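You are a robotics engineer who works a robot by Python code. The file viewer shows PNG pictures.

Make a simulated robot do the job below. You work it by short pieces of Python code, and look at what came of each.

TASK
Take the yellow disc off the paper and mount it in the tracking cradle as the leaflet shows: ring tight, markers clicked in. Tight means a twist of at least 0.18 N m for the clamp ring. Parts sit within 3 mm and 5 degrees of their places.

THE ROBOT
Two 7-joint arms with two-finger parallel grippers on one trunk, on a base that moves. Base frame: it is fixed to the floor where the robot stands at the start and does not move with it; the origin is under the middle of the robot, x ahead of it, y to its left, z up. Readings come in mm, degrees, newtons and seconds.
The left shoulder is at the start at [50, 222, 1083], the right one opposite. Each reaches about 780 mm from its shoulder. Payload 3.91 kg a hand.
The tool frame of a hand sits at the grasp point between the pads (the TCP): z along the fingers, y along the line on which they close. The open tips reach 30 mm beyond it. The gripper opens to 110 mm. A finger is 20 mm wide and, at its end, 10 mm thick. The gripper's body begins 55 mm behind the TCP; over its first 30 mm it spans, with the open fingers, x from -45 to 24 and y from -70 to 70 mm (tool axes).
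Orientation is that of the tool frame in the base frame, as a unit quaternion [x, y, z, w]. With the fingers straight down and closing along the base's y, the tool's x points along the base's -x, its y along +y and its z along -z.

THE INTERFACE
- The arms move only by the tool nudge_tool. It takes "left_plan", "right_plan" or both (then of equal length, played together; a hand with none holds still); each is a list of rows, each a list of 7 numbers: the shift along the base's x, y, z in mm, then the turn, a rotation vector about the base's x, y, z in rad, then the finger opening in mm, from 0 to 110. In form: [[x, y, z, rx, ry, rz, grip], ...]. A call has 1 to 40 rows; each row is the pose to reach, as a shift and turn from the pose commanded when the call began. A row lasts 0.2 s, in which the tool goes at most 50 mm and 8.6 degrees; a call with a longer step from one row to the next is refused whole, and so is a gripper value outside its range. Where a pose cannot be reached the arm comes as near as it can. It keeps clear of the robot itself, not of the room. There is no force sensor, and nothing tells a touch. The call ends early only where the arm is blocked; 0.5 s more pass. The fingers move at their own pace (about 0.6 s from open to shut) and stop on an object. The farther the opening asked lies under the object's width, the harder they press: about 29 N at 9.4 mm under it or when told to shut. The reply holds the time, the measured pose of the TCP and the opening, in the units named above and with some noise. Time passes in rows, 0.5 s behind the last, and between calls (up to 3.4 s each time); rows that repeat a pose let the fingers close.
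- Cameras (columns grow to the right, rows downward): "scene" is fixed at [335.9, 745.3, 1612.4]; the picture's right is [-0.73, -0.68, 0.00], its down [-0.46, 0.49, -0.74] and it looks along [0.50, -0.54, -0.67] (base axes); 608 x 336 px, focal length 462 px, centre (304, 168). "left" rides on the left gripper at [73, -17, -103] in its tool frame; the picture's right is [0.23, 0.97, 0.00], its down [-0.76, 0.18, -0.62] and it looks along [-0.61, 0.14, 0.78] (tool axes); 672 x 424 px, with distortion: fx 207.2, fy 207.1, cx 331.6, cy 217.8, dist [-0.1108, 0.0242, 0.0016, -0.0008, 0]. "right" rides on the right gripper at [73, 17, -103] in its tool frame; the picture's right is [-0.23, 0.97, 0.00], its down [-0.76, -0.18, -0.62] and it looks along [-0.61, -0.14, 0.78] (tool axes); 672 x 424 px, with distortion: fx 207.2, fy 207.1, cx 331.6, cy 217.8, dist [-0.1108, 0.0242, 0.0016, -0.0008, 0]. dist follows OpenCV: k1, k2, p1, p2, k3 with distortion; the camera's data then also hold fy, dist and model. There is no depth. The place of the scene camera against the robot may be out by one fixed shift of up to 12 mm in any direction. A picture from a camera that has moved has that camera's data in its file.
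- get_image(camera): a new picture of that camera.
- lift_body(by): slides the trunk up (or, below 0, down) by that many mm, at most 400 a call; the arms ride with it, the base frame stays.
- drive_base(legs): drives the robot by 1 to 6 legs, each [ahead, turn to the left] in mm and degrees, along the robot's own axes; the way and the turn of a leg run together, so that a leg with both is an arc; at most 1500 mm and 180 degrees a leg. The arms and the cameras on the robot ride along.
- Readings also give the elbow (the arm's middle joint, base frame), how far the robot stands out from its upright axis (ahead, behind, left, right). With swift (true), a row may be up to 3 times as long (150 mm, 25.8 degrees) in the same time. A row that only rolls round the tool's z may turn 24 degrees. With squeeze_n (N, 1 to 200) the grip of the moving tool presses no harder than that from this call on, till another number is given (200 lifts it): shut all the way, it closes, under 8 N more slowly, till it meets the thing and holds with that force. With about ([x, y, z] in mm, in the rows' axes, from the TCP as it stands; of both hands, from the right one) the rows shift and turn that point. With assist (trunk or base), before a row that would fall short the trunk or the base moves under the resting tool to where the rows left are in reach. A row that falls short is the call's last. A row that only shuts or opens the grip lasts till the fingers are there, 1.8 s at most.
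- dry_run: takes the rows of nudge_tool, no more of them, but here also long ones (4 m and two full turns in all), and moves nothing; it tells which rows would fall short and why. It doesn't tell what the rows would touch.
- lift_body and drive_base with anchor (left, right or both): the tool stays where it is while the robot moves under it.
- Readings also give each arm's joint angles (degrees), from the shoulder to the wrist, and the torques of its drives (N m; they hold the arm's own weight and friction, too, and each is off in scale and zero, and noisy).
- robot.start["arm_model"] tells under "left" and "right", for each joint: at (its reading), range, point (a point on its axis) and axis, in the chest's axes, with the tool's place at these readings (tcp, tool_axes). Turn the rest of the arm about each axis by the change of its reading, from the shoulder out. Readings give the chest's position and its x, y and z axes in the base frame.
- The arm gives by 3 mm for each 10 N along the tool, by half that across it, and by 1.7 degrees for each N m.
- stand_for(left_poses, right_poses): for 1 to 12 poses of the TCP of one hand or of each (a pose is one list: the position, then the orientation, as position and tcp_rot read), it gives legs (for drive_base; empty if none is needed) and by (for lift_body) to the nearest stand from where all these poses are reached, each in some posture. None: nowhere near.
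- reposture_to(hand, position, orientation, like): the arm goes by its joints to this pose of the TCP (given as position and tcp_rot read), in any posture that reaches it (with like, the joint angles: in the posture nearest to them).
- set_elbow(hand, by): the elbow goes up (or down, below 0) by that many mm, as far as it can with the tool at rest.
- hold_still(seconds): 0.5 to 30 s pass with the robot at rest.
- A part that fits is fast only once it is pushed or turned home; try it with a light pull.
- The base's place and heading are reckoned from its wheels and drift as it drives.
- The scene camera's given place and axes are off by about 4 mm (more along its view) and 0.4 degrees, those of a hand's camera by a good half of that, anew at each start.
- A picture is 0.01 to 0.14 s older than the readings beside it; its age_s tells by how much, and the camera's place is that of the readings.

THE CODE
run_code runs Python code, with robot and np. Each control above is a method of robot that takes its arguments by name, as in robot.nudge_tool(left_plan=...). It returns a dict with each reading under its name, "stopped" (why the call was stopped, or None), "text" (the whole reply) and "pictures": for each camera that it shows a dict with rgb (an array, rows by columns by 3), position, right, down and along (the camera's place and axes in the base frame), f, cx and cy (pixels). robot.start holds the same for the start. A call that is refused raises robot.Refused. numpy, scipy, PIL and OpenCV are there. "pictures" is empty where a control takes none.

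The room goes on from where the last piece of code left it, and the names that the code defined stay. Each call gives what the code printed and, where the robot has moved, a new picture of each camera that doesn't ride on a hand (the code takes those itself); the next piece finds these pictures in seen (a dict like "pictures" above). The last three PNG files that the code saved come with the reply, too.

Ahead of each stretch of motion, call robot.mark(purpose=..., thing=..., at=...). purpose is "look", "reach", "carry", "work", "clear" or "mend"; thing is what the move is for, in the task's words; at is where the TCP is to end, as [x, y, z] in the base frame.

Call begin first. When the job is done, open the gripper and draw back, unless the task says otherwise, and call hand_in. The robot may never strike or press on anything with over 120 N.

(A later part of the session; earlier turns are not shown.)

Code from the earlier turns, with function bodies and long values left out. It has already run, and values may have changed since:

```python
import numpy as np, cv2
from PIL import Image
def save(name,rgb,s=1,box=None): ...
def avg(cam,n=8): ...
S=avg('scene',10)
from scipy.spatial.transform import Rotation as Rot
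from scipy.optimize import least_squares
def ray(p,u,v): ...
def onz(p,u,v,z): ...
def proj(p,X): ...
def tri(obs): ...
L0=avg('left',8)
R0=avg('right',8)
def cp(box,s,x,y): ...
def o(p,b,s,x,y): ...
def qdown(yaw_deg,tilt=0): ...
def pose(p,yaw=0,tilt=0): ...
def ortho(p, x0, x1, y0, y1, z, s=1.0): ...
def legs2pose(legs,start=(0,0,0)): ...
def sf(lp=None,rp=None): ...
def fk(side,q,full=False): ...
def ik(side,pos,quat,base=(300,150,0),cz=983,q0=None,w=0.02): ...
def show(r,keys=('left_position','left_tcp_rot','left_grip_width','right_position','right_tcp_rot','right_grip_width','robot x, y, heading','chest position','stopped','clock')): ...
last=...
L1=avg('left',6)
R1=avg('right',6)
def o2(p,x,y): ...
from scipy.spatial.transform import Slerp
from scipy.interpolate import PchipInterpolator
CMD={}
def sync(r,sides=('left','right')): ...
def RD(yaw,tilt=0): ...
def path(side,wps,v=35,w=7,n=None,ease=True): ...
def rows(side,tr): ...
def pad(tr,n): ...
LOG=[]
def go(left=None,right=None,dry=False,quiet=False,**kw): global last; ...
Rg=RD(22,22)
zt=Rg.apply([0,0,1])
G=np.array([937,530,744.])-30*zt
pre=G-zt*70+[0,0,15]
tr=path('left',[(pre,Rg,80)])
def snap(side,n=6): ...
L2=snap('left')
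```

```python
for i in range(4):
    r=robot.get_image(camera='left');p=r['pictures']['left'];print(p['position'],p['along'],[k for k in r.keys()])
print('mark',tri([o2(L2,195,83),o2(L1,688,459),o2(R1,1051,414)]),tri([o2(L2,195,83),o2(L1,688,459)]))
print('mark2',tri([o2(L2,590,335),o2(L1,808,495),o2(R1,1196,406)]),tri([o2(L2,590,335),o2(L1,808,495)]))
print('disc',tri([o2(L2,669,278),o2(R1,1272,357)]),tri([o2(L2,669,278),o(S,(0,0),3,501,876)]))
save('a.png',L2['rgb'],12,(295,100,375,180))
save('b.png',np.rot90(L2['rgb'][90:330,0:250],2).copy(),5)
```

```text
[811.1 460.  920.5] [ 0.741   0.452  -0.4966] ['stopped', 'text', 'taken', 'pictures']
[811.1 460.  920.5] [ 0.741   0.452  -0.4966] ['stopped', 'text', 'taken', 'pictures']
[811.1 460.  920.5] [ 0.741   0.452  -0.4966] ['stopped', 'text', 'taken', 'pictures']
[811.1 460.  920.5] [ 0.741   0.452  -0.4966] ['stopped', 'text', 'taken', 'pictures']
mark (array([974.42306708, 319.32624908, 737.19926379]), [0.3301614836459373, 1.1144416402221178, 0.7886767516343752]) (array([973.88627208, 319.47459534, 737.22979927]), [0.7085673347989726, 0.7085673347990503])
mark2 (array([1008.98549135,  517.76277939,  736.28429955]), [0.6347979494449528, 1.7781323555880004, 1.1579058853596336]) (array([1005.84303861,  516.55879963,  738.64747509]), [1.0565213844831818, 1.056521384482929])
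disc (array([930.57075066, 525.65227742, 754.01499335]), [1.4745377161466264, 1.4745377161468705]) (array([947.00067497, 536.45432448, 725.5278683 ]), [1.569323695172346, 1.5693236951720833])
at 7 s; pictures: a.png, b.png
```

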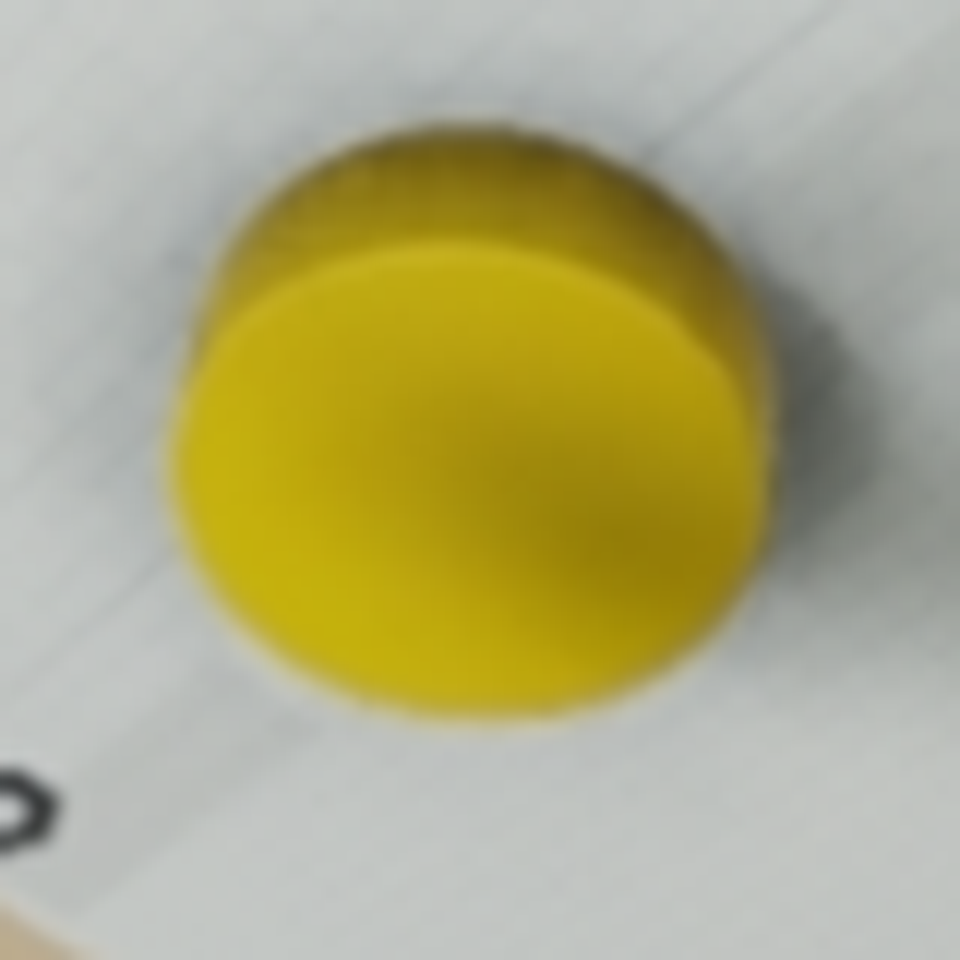

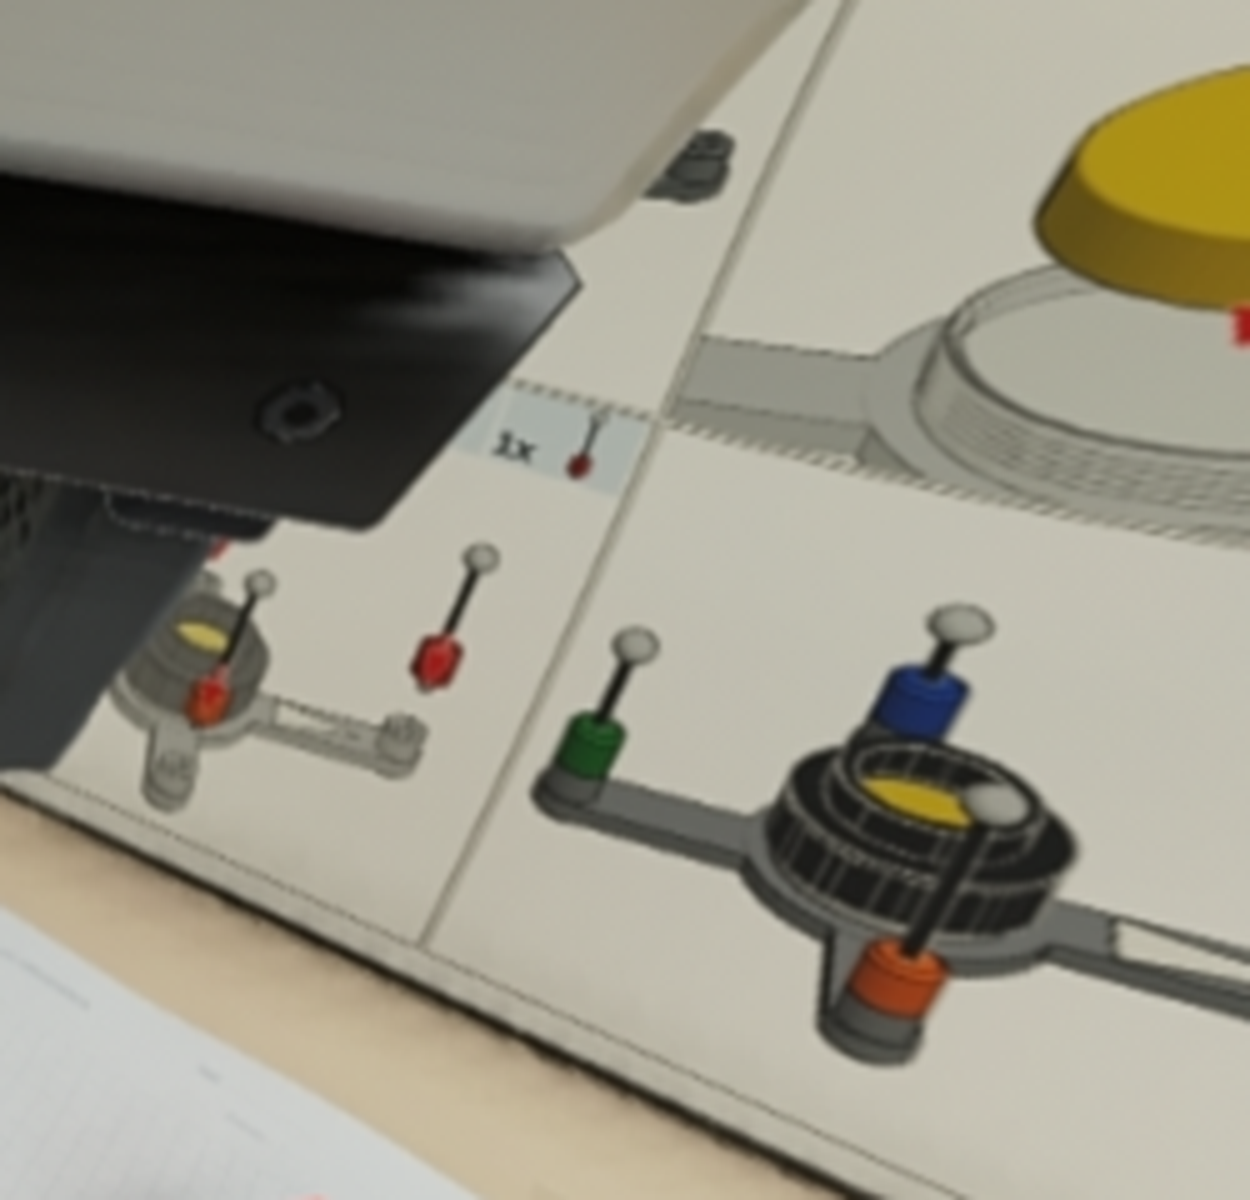

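```python
def fitcirc(P):
    A=np.c_[2*P[:,0],2*P[:,1],np.ones(len(P))];s=np.linalg.lstsq(A,(P[:,:2]**2).sum(1),rcond=None)[0]
    r=np.sqrt(s[2]+s[0]**2+s[1]**2);return s[:2],r,np.std(np.linalg.norm(P[:,:2]-s[:2],axis=1))
def circ(c,r,z,n=72):
    a=np.linspace(0,2*np.pi,n);return np.c_[c[0]+r*np.cos(a),c[1]+r*np.sin(a),np.full(n,z)]
from scipy.ndimage import map_coordinates
def yel(p):
    im=p['rgb'].astype(float);return (im[...,0]+im[...,1]-2*im[...,2])/(im.sum(2)+30)
from skimage import measure as _m
```

```text
Traceback (most recent call last):
  File "code16", line 10, in <module>
    from skimage import measure as _m
ModuleNotFoundError: No module named 'skimage'
at 7 s; pictures: none, as the robot has not moved
```

```python
def outline(f,box,th,seed=None,s=8):
    a=cv2.resize(f[box[1]:box[3],box[0]:box[2]].astype(np.float32),None,fx=s,fy=s,interpolation=cv2.INTER_CUBIC)
    cs,_=cv2.findContours((a>th).astype(np.uint8),cv2.RETR_EXTERNAL,cv2.CHAIN_APPROX_NONE)
    c=max(cs,key=cv2.contourArea)[:,0,:].astype(float)
    return (c+0.5)/s-0.5+[box[0],box[1]]
def draw(p,box,s,curves=(),pts=(),name='a.png',gain=1.0,gamma=1.0):
    rgb=np.clip(255*(p['rgb']/255.*gain)**gamma,0,255).astype(np.uint8)
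    im=np.array(Image.fromarray(rgb).crop(box).resize((int((box[2]-box[0])*s),int((box[3]-box[1])*s)),Image.BICUBIC))
    cols=[(255,0,0),(0,255,0),(0,128,255),(255,0,255),(0,255,255),(255,255,0)]
    for i,c in enumerate(curves):
        uv=proj(p,c) if c.shape[1]==3 else c
        q=((uv+0.5-[box[0],box[1]])*s-0.5)
        cv2.polylines(im,[np.round(q*16).astype(np.int32)],False,cols[i%6],1,cv2.LINE_AA,4)
    for i,c in enumerate(pts):
        uv=proj(p,c)[0] if len(c)==3 else np.array(c)
        q=((uv+0.5-[box[0],box[1]])*s-0.5)
        cv2.drawMarker(im,(int(round(q[0])),int(round(q[1]))),cols[i%6],cv2.MARKER_CROSS,12,1)
    if name: Image.fromarray(im).save(name)
    return im
def hull_res(p,P3,pts):
    h=cv2.convexHull(proj(p,P3).astype(np.float32))
    return np.array([cv2.pointPolygonTest(h,(float(u),float(v)),True) for u,v in pts])
ol=outline(yel(L2),(295,100,375,180),0.42)[::12]
near=np.array([cp((295,100),12,*q) for q in [(260,305),(350,258),(450,240),(560,255),(660,303),(720,365)]])
ZT=737
def f(x):
    r1=hull_res(L2,np.vstack([circ(x[:2],x[2],ZT),circ(x[:2],x[2],x[3])]),ol)
    r2=hull_res(L2,circ(x[:2],x[2],x[3]),near)*4
    return np.r_[r1,r2]
s=least_squares(f,[933,527,25,750],diff_step=1e-4);print(s.x,np.std(s.fun));D=s.x
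draw(L2,(295,100,375,180),12,[circ(D[:2],D[2],ZT),circ(D[:2],D[2],D[3])])
def T2W(p,X): return p['rot'].apply(X)+p['tcp']
def fing(p,g,z0=30):
    return [T2W(p,np.array([[10,s*g/2,-30],[10,s*g/2,z0],[-10,s*g/2,z0],[-10,s*g/2,-30]])) for s in(-1,1)]+[T2W(p,np.array([[10,s*g/2,z0],[10,s*(g/2+10),z0]])) for s in(-1,1)]
draw(L2,(190,130,470,290),5,fing(L2,80.2),name='b.png',gamma=0.6)
```

```text
[934.22638584 528.5240484   24.73700459 750.24773306] 0.2662717772117353
at 7 s; pictures: a.png, b.png
```

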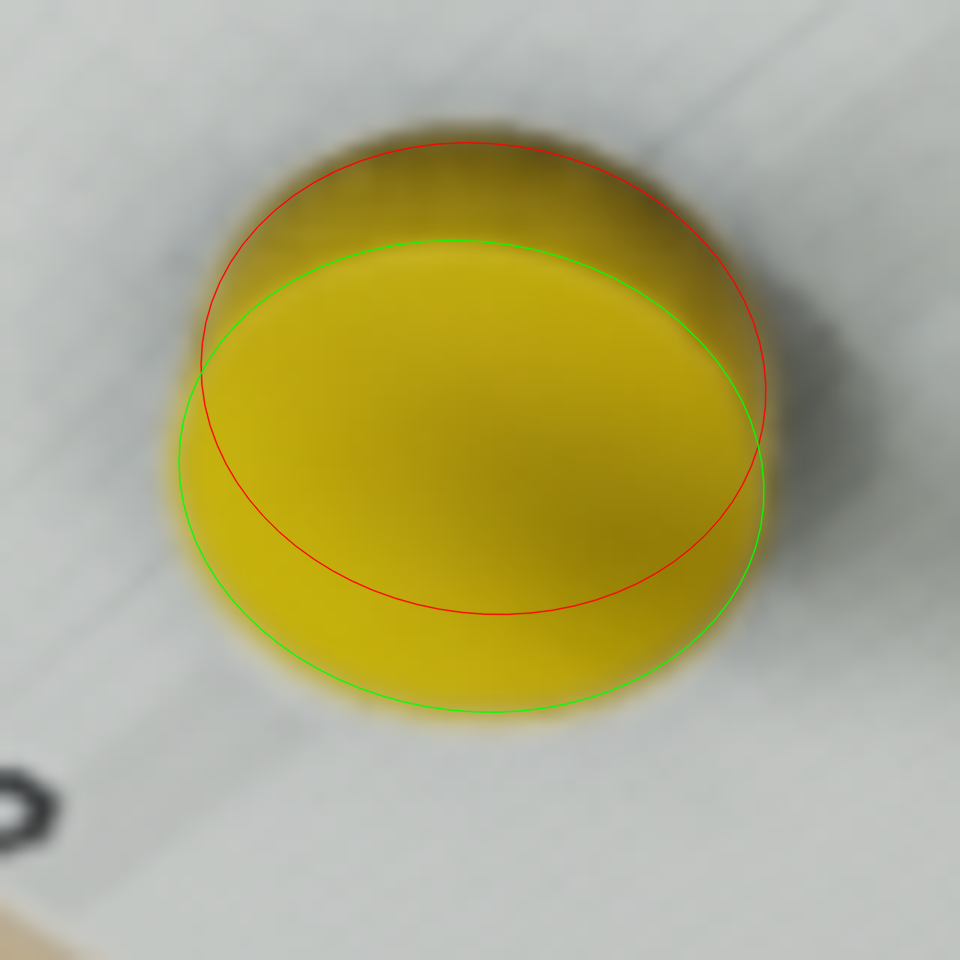

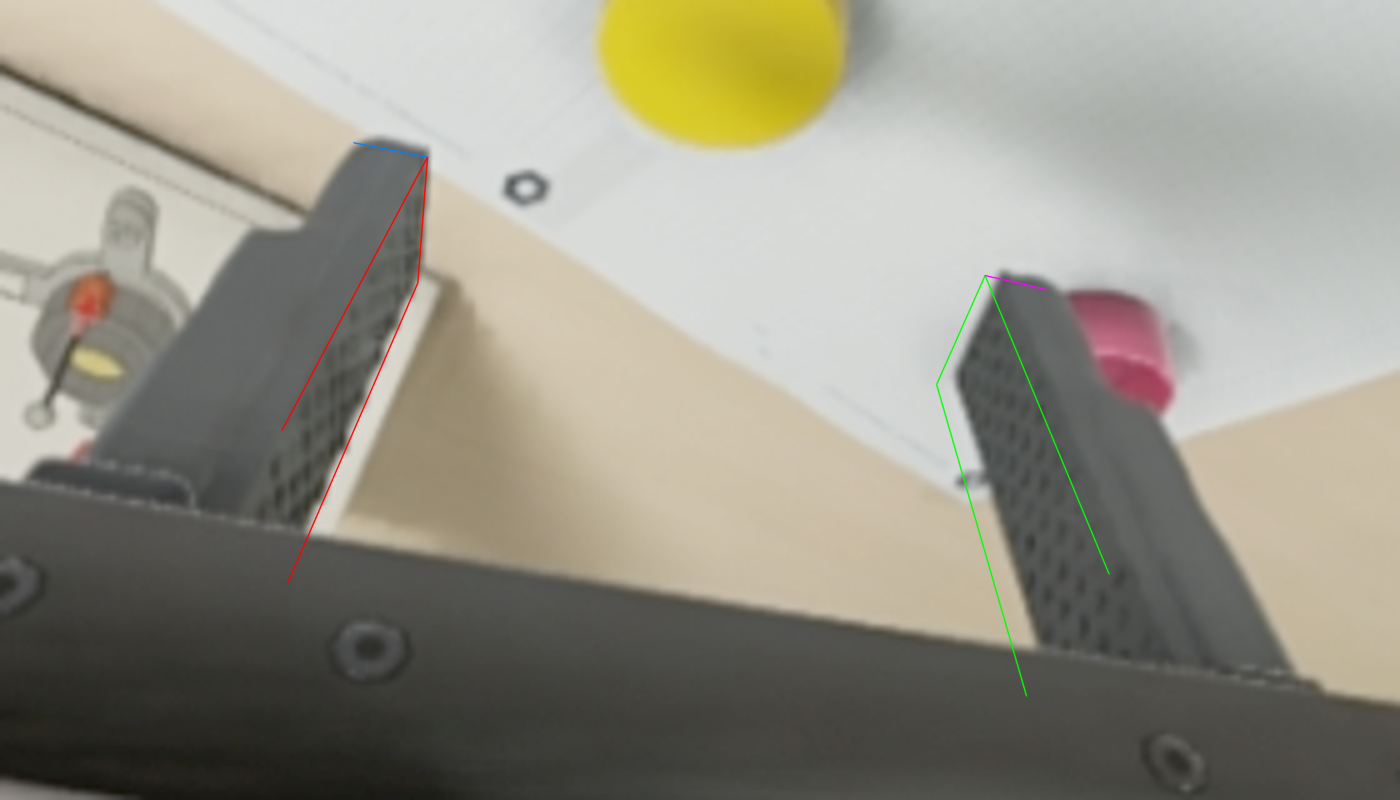

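```python
ims=[]
for p,bx in [(L1,(225,145,265,195)),(L1,(390,180,430,230)),(L2,(245,148,285,198)),(L2,(372,175,412,225))]:
    ims.append(draw(p,bx,10,name=None,gamma=0.6))
Image.fromarray(np.hstack(ims)).save('a.png')
ims=[]
for p,bx in [(R1,(230,180,270,230)),(R1,(398,145,438,195)),(R0,(230,180,270,230)),(R0,(398,145,438,195))]:
    ims.append(draw(p,bx,10,name=None,gamma=0.6))
Image.fromarray(np.hstack(ims)).save('b.png')
def camtool(p):
    Ri=p['rot'].inv()
    return Ri.apply(p['position']-p['tcp']),Ri.apply(p['right']),Ri.apply(p['down']),Ri.apply(p['along'])
print(camtool(L2))
for p,side,r in [(L0,'left',robot.start),(R0,'right',robot.start),(R1,'right',last)]:
    p['tcp']=np.array(r[side+'_position']);p['rot']=Rot.from_quat(r[side+'_tcp_rot']);print(camtool(p))
```

```text
(array([  72.86694651,  -15.726193  , -101.37585985]), array([ 0.22796258,  0.9736951 , -0.00075471]), array([-0.76121735,  0.17772784, -0.62361342]), array([-0.60707549,  0.14275788,  0.78171356]))
(array([  74.13265177,  -16.25176735, -103.8       ]), array([ 0.22715274,  0.97385625, -0.0002    ]), array([-0.76185668,  0.17757664, -0.623     ]), array([-0.60658439,  0.14158712,  0.7823    ]))
(array([  72.5,   17.2, -103.3]), array([-0.2273,  0.9738, -0.0009]), array([-0.7615, -0.1782, -0.6232]), array([-0.6071, -0.141 ,  0.782 ]))
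(array([  72.93537599,   16.44875783, -103.11158662]), array([-0.22606206,  0.97411281,  0.00261507]), array([-0.76281732, -0.17534698, -0.62234643]), array([-0.60589409, -0.14266057,  0.78271453]))
at 7 s; pictures: a.png, b.png
```

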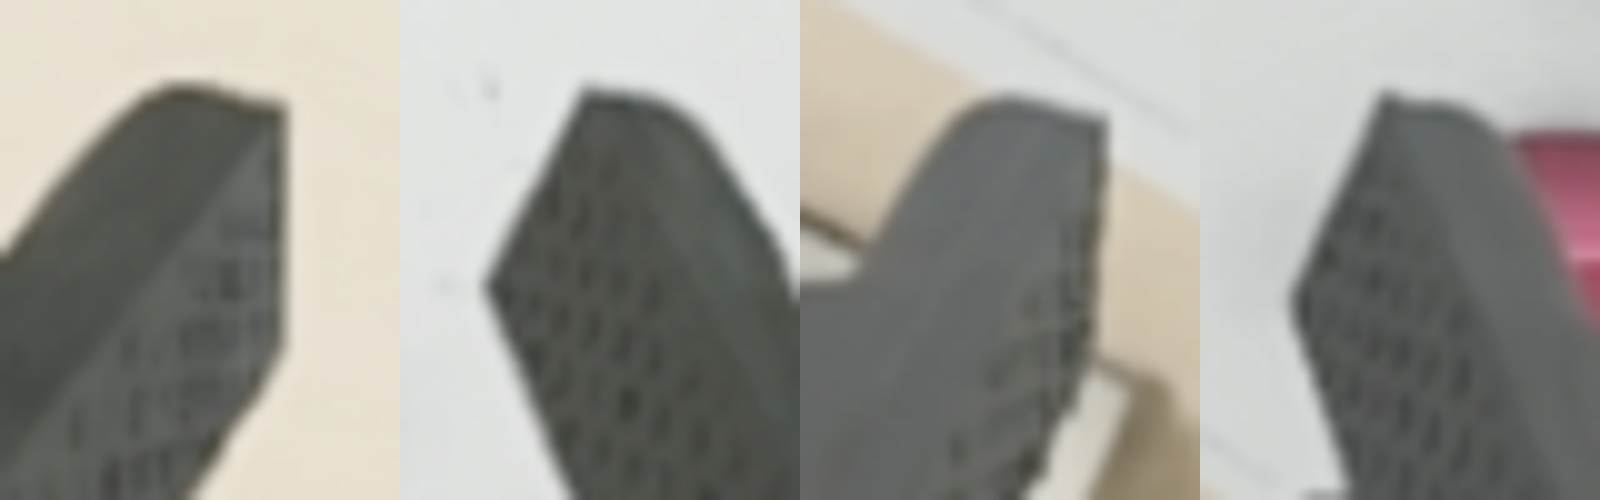

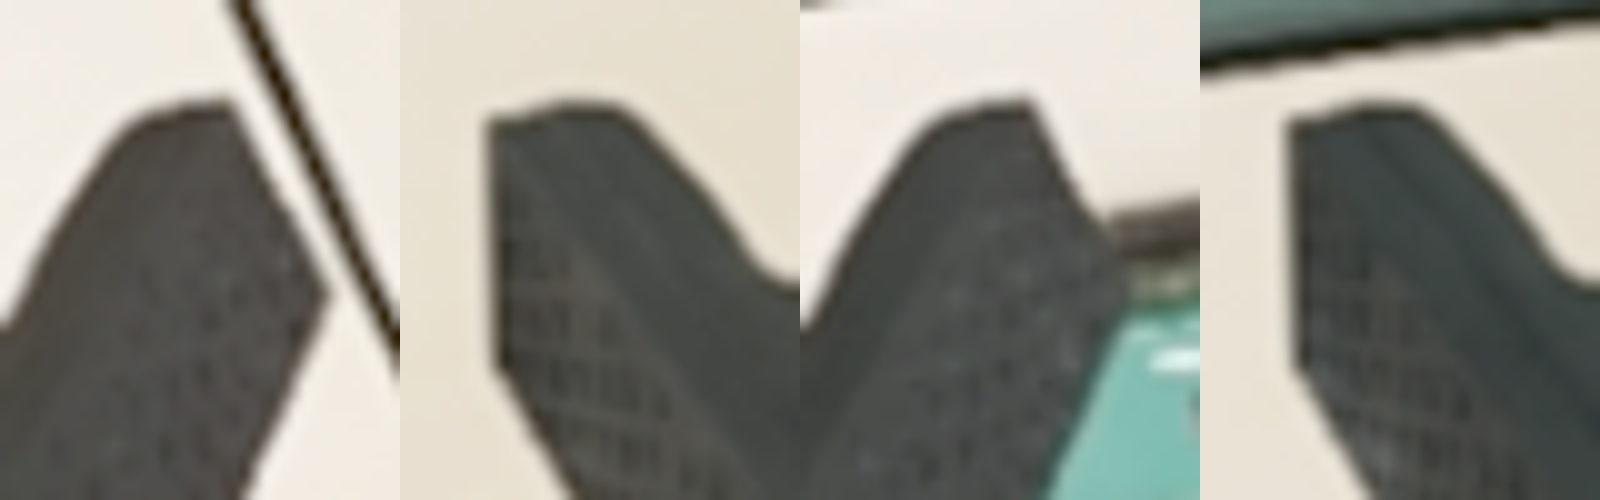

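```python
def camnom(side):
    s=1 if side=='left' else -1
    al=np.array([-0.607,0.1416*s,0.782]);al/=np.linalg.norm(al)
    ri=np.array([0.2272*s,0.9738,0]);ri-=al*(ri@al);ri/=np.linalg.norm(ri)
    return np.array([73,-17.*s,-103]),np.array([ri,np.cross(al,ri),al]).T
def toolpose(p,side):
    t,C=camnom(side)
    R=Rot.from_matrix(np.array([p['right'],p['down'],p['along']]).T@C.T)
    return p['position']-R.apply(t),R
for p,side in [(L0,'left'),(L1,'left'),(L2,'left'),(R0,'right'),(R1,'right')]:
    a,R=toolpose(p,side);print(a.round(2),R.as_quat().round(4))
print(CMD['left']['p'],CMD['left']['R'].as_quat())
def toolcam(side,dt=np.zeros(3),dr=np.zeros(3)):
    t,C=camnom(side);C=Rot.from_rotvec(dr).as_matrix()@C
    q={k:L0[k] for k in('f','fy','cx','cy','dist')};q.update(position=t+dt,right=C[:,0],down=C[:,1],along=C[:,2]);return q
FL=[(-1,1,110,cp((225,145),10,287,102)),(-1,-1,110,cp((225,145),10,287,350)),(1,1,110,cp((390,180),10,185,83)),(1,-1,110,cp((390,180),10,83,287)),
    (-1,1,80.2,cp((245,148),10,310,117)),(1,1,80.2,cp((372,175),10,183,88)),(1,-1,80.2,cp((372,175),10,88,300))]
FR=[(-1,1,110,cp((230,180),10,233,95)),(-1,-1,110,cp((230,180),10,332,293)),(1,1,110,cp((398,145),10,85,120)),(1,-1,110,cp((398,145),10,93,368))]
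for side,F in(('left',FL),('right',FR)):
  for free in (0,1):
    def f(x):
        c=toolcam(side,x[:3]);return np.concatenate([proj(c,[sx*x[3],sy*(g/2+x[4]*free),30])[0]-uv for sy,sx,g,uv in F]+[[x[4]*0.01]])
    s=least_squares(f,[0,0,0,10,0]);print(side,free,s.x.round(2),s.fun.round(2))
```

```text
[ 373.92  150.45 1064.57] [-0.001   1.      0.     -0.0002]
[ 679.23  221.69 1064.58] [ 0.0079  1.      0.0002 -0.0002]
[903.35 515.59 852.48] [-0.1874  0.9635  0.0363  0.188 ]
[ 361.71 -179.62 1027.39] [0.     1.     0.0004 0.0001]
[ 660.2  -108.9  1027.22] [ 0.0094  1.     -0.0001  0.0001]
[902.26708148 515.96699002 851.71838546] [-0.1873033   0.96359193  0.03640807  0.1873033 ]
left 0 [-3.23  0.62  3.8   9.39  0.  ] [ 0.05  0.04 -0.26  0.04  0.34 -0.01  0.03 -0.09  0.27 -0.07 -0.25  0.13 -0.22 -0.05  0.  ]
left 1 [-1.94  0.34  1.41  9.56  0.92] [ 0.16  0.06 -0.15  0.05  0.19 -0.04 -0.11 -0.12 -0.02 -0.12 -0.05  0.18 -0.04 -0.02  0.01]
right 0 [-2.4   1.73  3.37  9.33  0.  ] [-0.27  0.14  0.38  0.33  0.07 -0.   -0.15 -0.44  0.  ]
right 1 [-2.4   1.73  3.37  9.33 -0.  ] [-0.27  0.14  0.38  0.33  0.07 -0.   -0.15 -0.44 -0.  ]
at 7 s; pictures: none, as the robot has not moved
```

```python
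DT={'left':np.array([-1.9,0.3,1.4]),'right':np.array([-1.1,1.45,1.0])}
DR={'left':np.zeros(3),'right':np.zeros(3)}
ALL=[]
def fix(p,side=None):
    side=side or p['side'];p['side']=side
    if 'raw' not in p:
        p['raw']={k:p[k] for k in('position','right','down','along')};ALL.append(p)
    a,R=toolpose(p['raw'],side);p['tcp']=a;p['rot']=R
    c=toolcam(side,DT[side],DR[side])
    p['position']=a+R.apply(c['position'])
    for k in('right','down','along'):p[k]=R.apply(c[k])
    return p
for p,side in [(L0,'left'),(L1,'left'),(L2,'left'),(R0,'right'),(R1,'right')]: fix(p,side)
def snap(side,n=6):
    p=fix(avg(side,n),side);p['cmd']=dict(CMD[side]);p['g']=last[side+'_grip_width']
    print(side,'tcp(cam)',p['tcp'].round(2),'- cmd',(p['tcp']-CMD[side]['p']).round(2),'rot',np.degrees((p['rot']*CMD[side]['R'].inv()).as_rotvec()).round(2))
    return p
print('mark',tri([o2(L2,195,83),o2(L1,688,459),o2(R1,1051,414)]),tri([o2(L2,195,83),o2(L1,688,459)]))
print('mark2',tri([o2(L2,590,335),o2(L1,808,495),o2(R1,1196,406)]),tri([o2(L2,590,335),o2(L1,808,495)]))
lb_=(170,0);rb_=(355-150,0)
for n,a,b in [('red',(88,275),(1007,483)),('blue',(485,492),(1424,537)),('green',(739,182),(1720,66))]:
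    print(n,tri([o(L1,lb_,6,*a),o(R1,rb_,6,*b)]))
im=L2['rgb'].astype(float);ych=(im[...,0]+im[...,1])/2-im[...,2]
ol=outline(yel(L2),(295,100,375,180),0.27)[::12]
for ZT in (735,736.5):
    def f(x):
        r1=hull_res(L2,np.vstack([circ(x[:2],x[2],ZT),circ(x[:2],x[2],x[3])]),ol)
        r2=hull_res(L2,circ(x[:2],x[2],x[3]),near)*4
        return np.r_[r1,r2]
    s=least_squares(f,[933,527,25,750],diff_step=1e-4);print(ZT,s.x,np.std(s.fun));D=s.x
```

```text
mark (array([975.92322646, 320.19208266, 736.39713239]), [0.8945412762963013, 1.28881576115751, 0.48166273627635453]) (array([976.48546317, 319.88716809, 735.50572414]), [1.0223030376537094, 1.022303037653879])
mark2 (array([1010.08596485,  518.25659481,  735.85046741]), [1.1834902180731175, 1.809583968372465, 0.6576743564630495]) (array([1009.7057345 ,  518.20960756,  735.76558867]), [1.4927693871252417, 1.4927693871254362])
red (array([625.08181846, -33.37475784, 760.04055223]), [0.1243149784510005, 0.12431497845096527])
blue (array([660.74712065,  75.10711446, 759.88359075]), [0.11206538739959604, 0.1120653873996645])
green (array([575.39563196, 138.51358524, 761.36998891]), [0.08324447586126307, 0.0832444758613321])
735 [936.88289099 530.05788728  25.29003218 749.40546691] 0.23152484652551866
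736.5 [935.87887419 529.49879925  25.08481754 750.78848138] 0.23151565462995838
at 7 s; pictures: none, as the robot has not moved
```

```python
ZT=735.8
DC=np.array([936.3,529.8]);u=np.array([np.cos(np.radians(22)),np.sin(np.radians(22))])
corner=np.r_[DC-6*u,ZT+4.5]
G=corner-Rg.apply([9.6,0,30]);print(G)
off=L2['tcp']-CMD['left']['p']
Gc=G-off*[0.7,0.7,1]
robot.mark(purpose='reach',thing='yellow disc',at=list(map(float,G)))
go(left=path('left',[(Gc+[-4,-1.5,25],Rg,70),(Gc,Rg,66)],v=25))
L3=snap('left')
draw(L3,(230,110,440,260),6,[circ(DC,25.1,ZT),circ(DC,25.1,ZT+14.3)],name='a.png')
```

```text
[928.56985236 526.67681762 771.71173893]
left pos [928.0, 527.3, 772.1] err [0.2 0.4 1.1] rot err [ 0.02 -0.18 -0.17] grip 66.4 
  q [75.4, 42.7, -91.5, 41.9, -98.7, 54.1, -153.5] tau [13.71, 2.19, 4.04, 0.31, -0.2, -0.43, 0.08]
stopped None chest [300.9, 79.0, 1085.2] t 9.3
left tcp(cam) [928.12 527.56 772.58] - cmd [0.31 0.62 1.62] rot [-0.08 -0.19 -0.14]
at 9 s; pictures: scene, a.png
```

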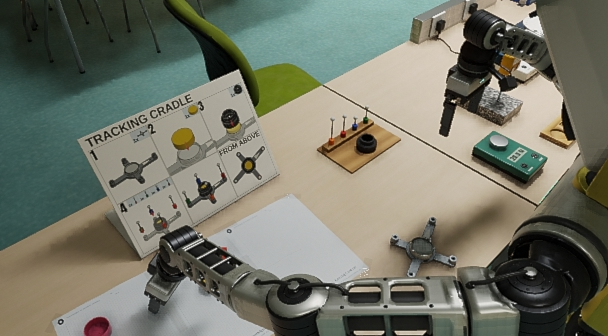

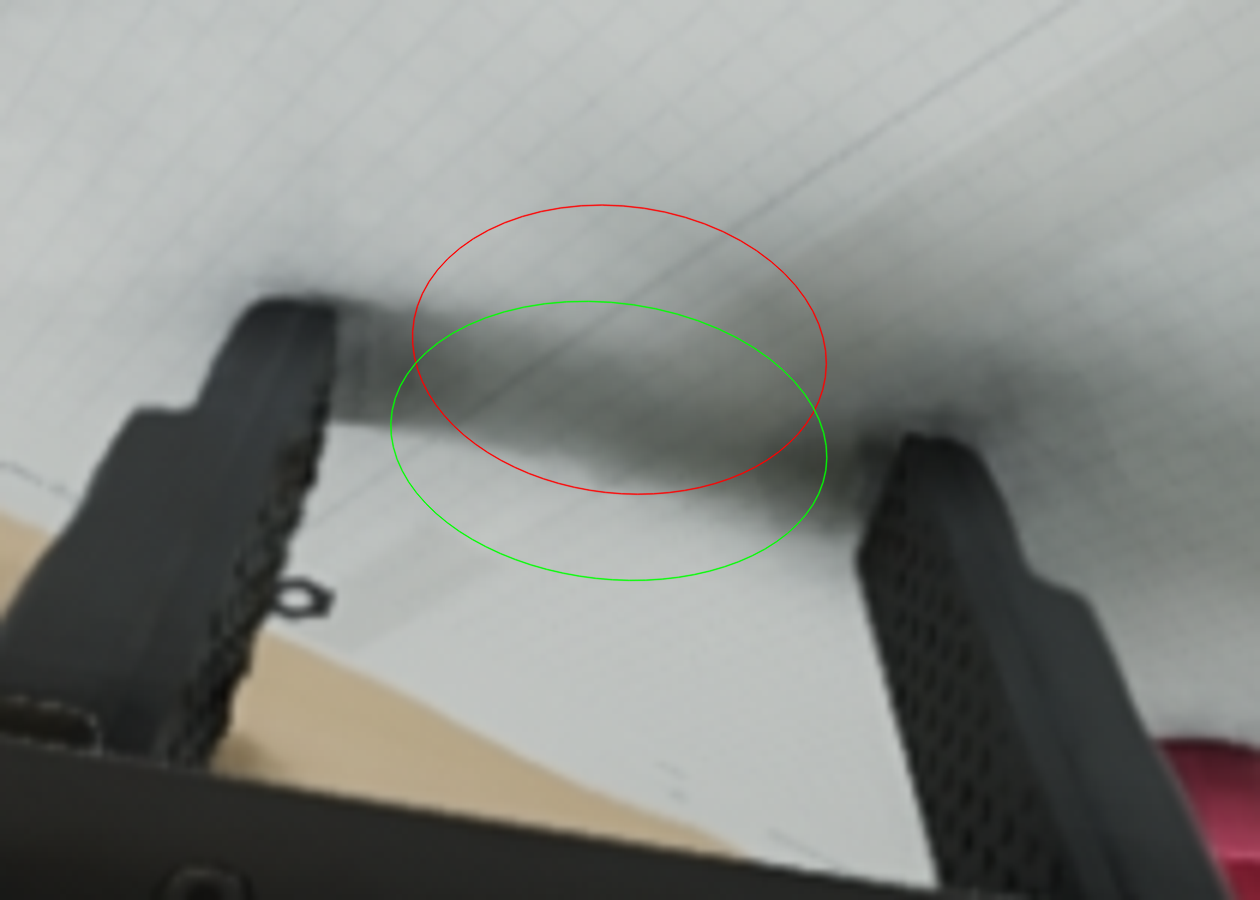

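```python
save('left.png',L3['rgb'],2)
S2=avg('scene',4);save('scene.png',S2['rgb'],3)
R2=snap('right');save('right.png',R2['rgb'],2)
```

```text
right tcp(cam) [ 660.29 -108.93 1027.22] - cmd [ 0.09 -0.73  0.02] rot [-0.02 -0.01 -0.06]
at 9 s; pictures: left.png, scene.png, right.png
```

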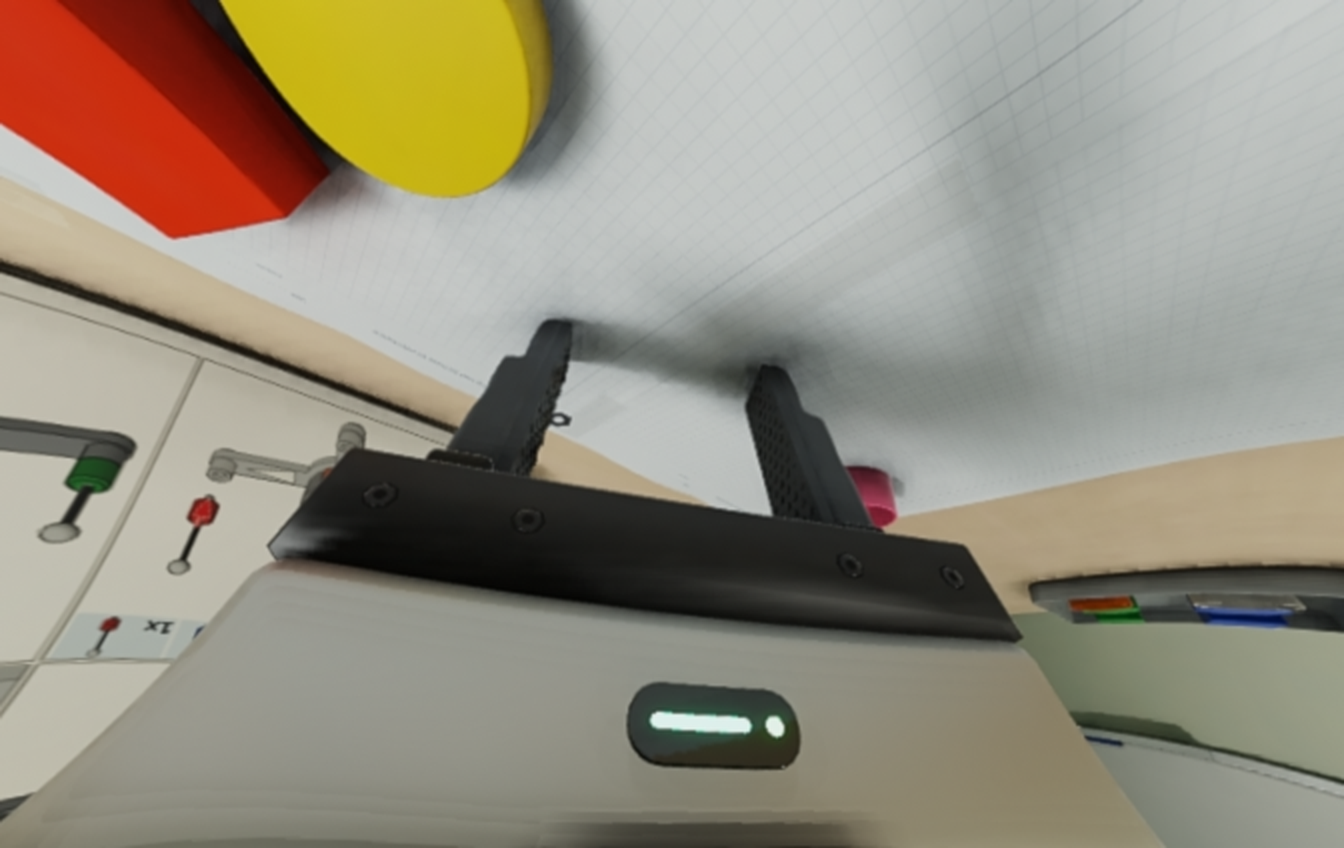

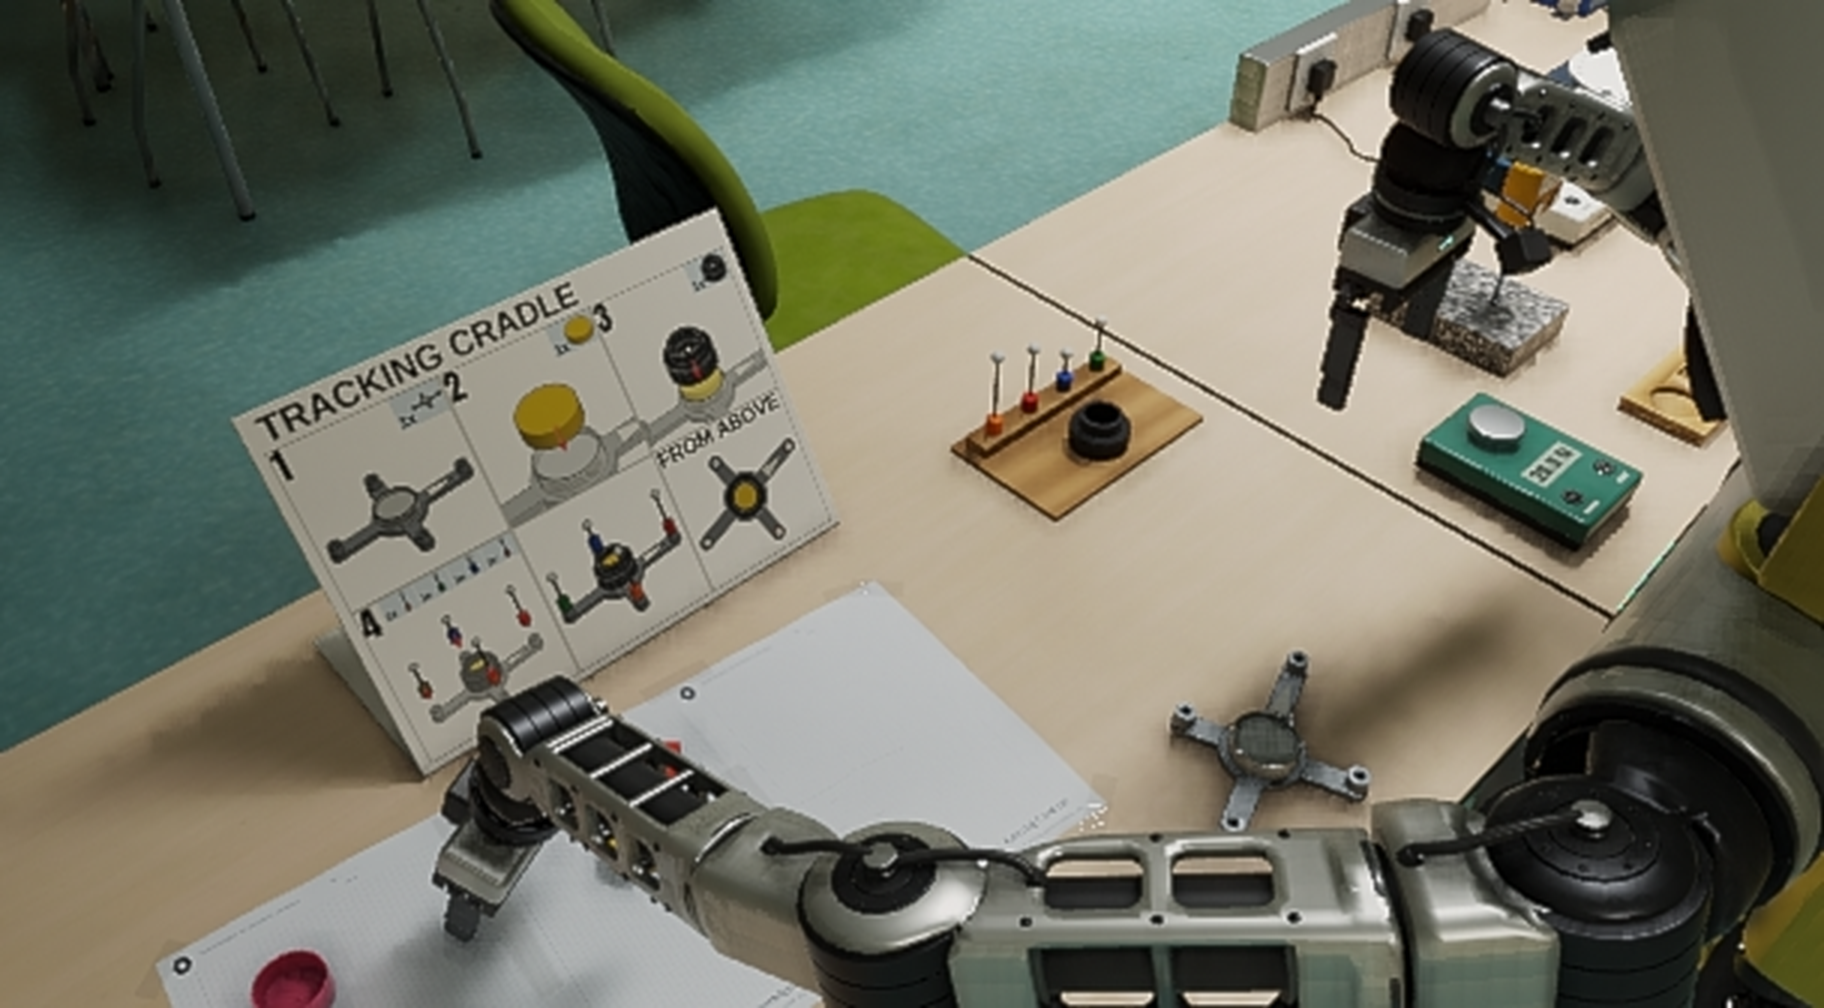

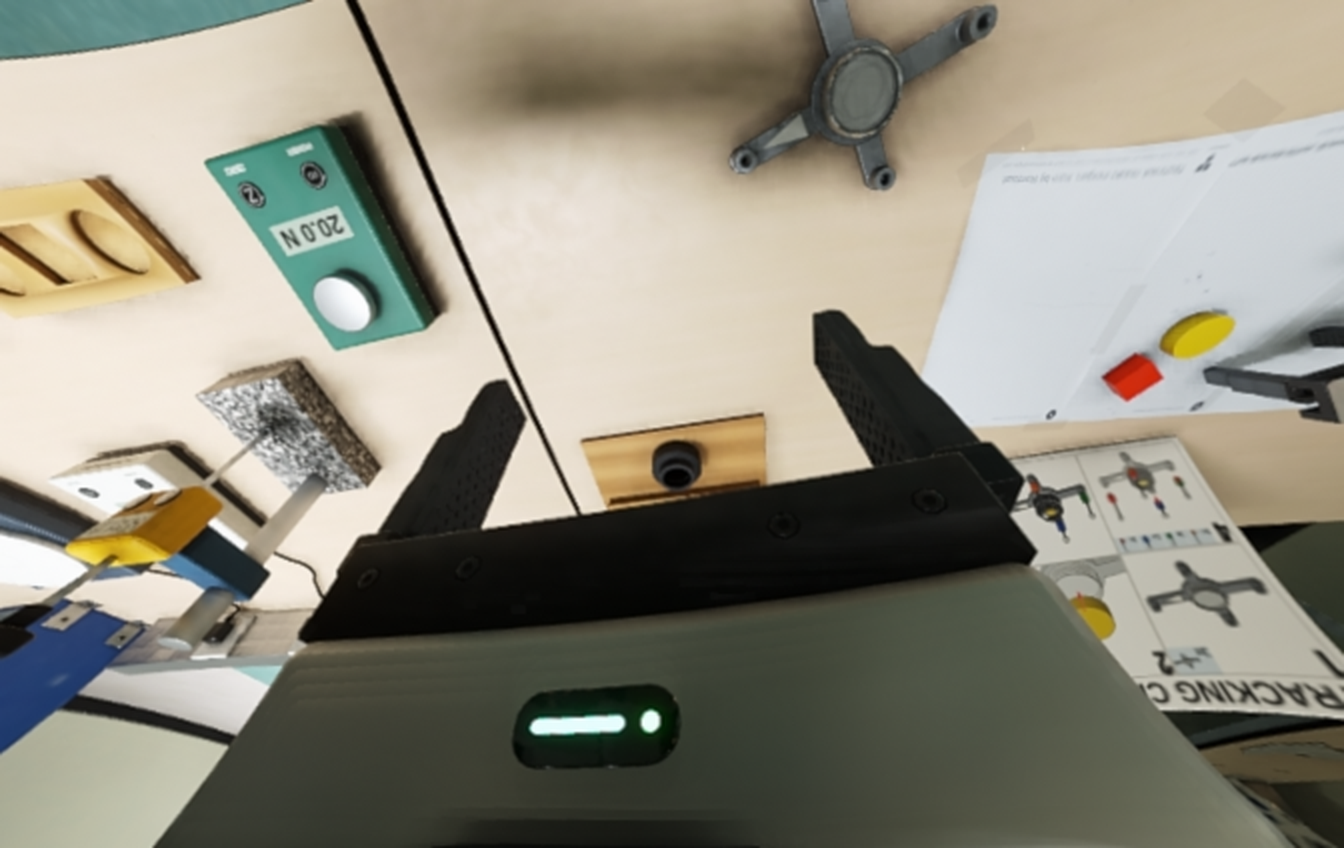

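```python
L3b=snap('left')
print('diff',np.abs(L3b['rgb'].astype(int)-L3['rgb'])[:110,100:290].mean())
ol=outline(yel(L3b),(100,0,300,110),0.3)
ol=ol[(ol[:,1]>2)]
ol=ol[(ol[:,0]>172)][::15]
def f(x): return hull_res(L3b,np.vstack([circ(x[:2],x[2],ZT),circ(x[:2],x[2],ZT+14.3)]),ol)
s=least_squares(lambda x:f(np.r_[x,25.1]),np.r_[onz(L3b,200,45,ZT+14)[:2]],diff_step=1e-4,loss='soft_l1');print(s.x,np.std(s.fun));DC2=s.x
print(onz(R2,*cp((0,0),2,1201,337),ZT+14.3),onz(R1,*cp((0,0),2,1272,357),ZT+14.3))
draw(L3b,(0,0,330,200),4,[circ(DC2,25.1,ZT),circ(DC2,25.1,ZT+14.3)],name='a.png')
for uv in [(408,20),(467,141),(451,163),(372,179),(289,62)]:
    print(onz(L2,*cp((0,0),2,*uv),ZT).round(1),onz(L2,*cp((0,0),2,*uv),ZT+20).round(1))
print(tri([o2(L2,451,163),o2(L3b,287,217)]),tri([o2(L2,372,179),o2(L3b,173,238)]),tri([o2(L2,467,141),o2(L3b,331,172)]))
a=ortho(L2,850,1000,350,570,ZT+14,4);b=ortho(L3b,850,1000,350,570,ZT+14,4)
save('b.png',np.hstack([a,b]))
save('c.png',np.vstack([R1['rgb'][140:215,530:672],R2['rgb'][140:215,530:672]]),7)
```

```text
left tcp(cam) [928.12 527.56 772.58] - cmd [0.31 0.62 1.62] rot [-0.08 -0.19 -0.14]
diff 2.2813556618819777
[891.59789764 439.87580041] 1.407562946159419
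[888.92407586 443.93356921 750.1       ] [936.29454256 532.96725922 750.1       ]
[904.3 394.  735.8] [894.4 401.3 755.8]
[934.8 422.  735.8] [921.6 426.2 755.8]
[948.8 417.8 735.8] [934.1 422.5 755.8]
[978.8 385.2 735.8] [960.8 393.5 755.8]
[944.9 354.4 735.8] [930.6 366.  755.8]
(array([928.13309687, 424.24390719, 763.63832954]), [0.21692808755280185, 0.21692808755276094]) (array([954.04365886, 396.47094043, 763.2033466 ]), [0.12152572581196981, 0.12152572581175894]) (array([930.00588345, 423.20613625, 742.55246324]), [0.3392665601634311, 0.3392665601635619])
at 9 s; pictures: a.png, b.png, c.png
```

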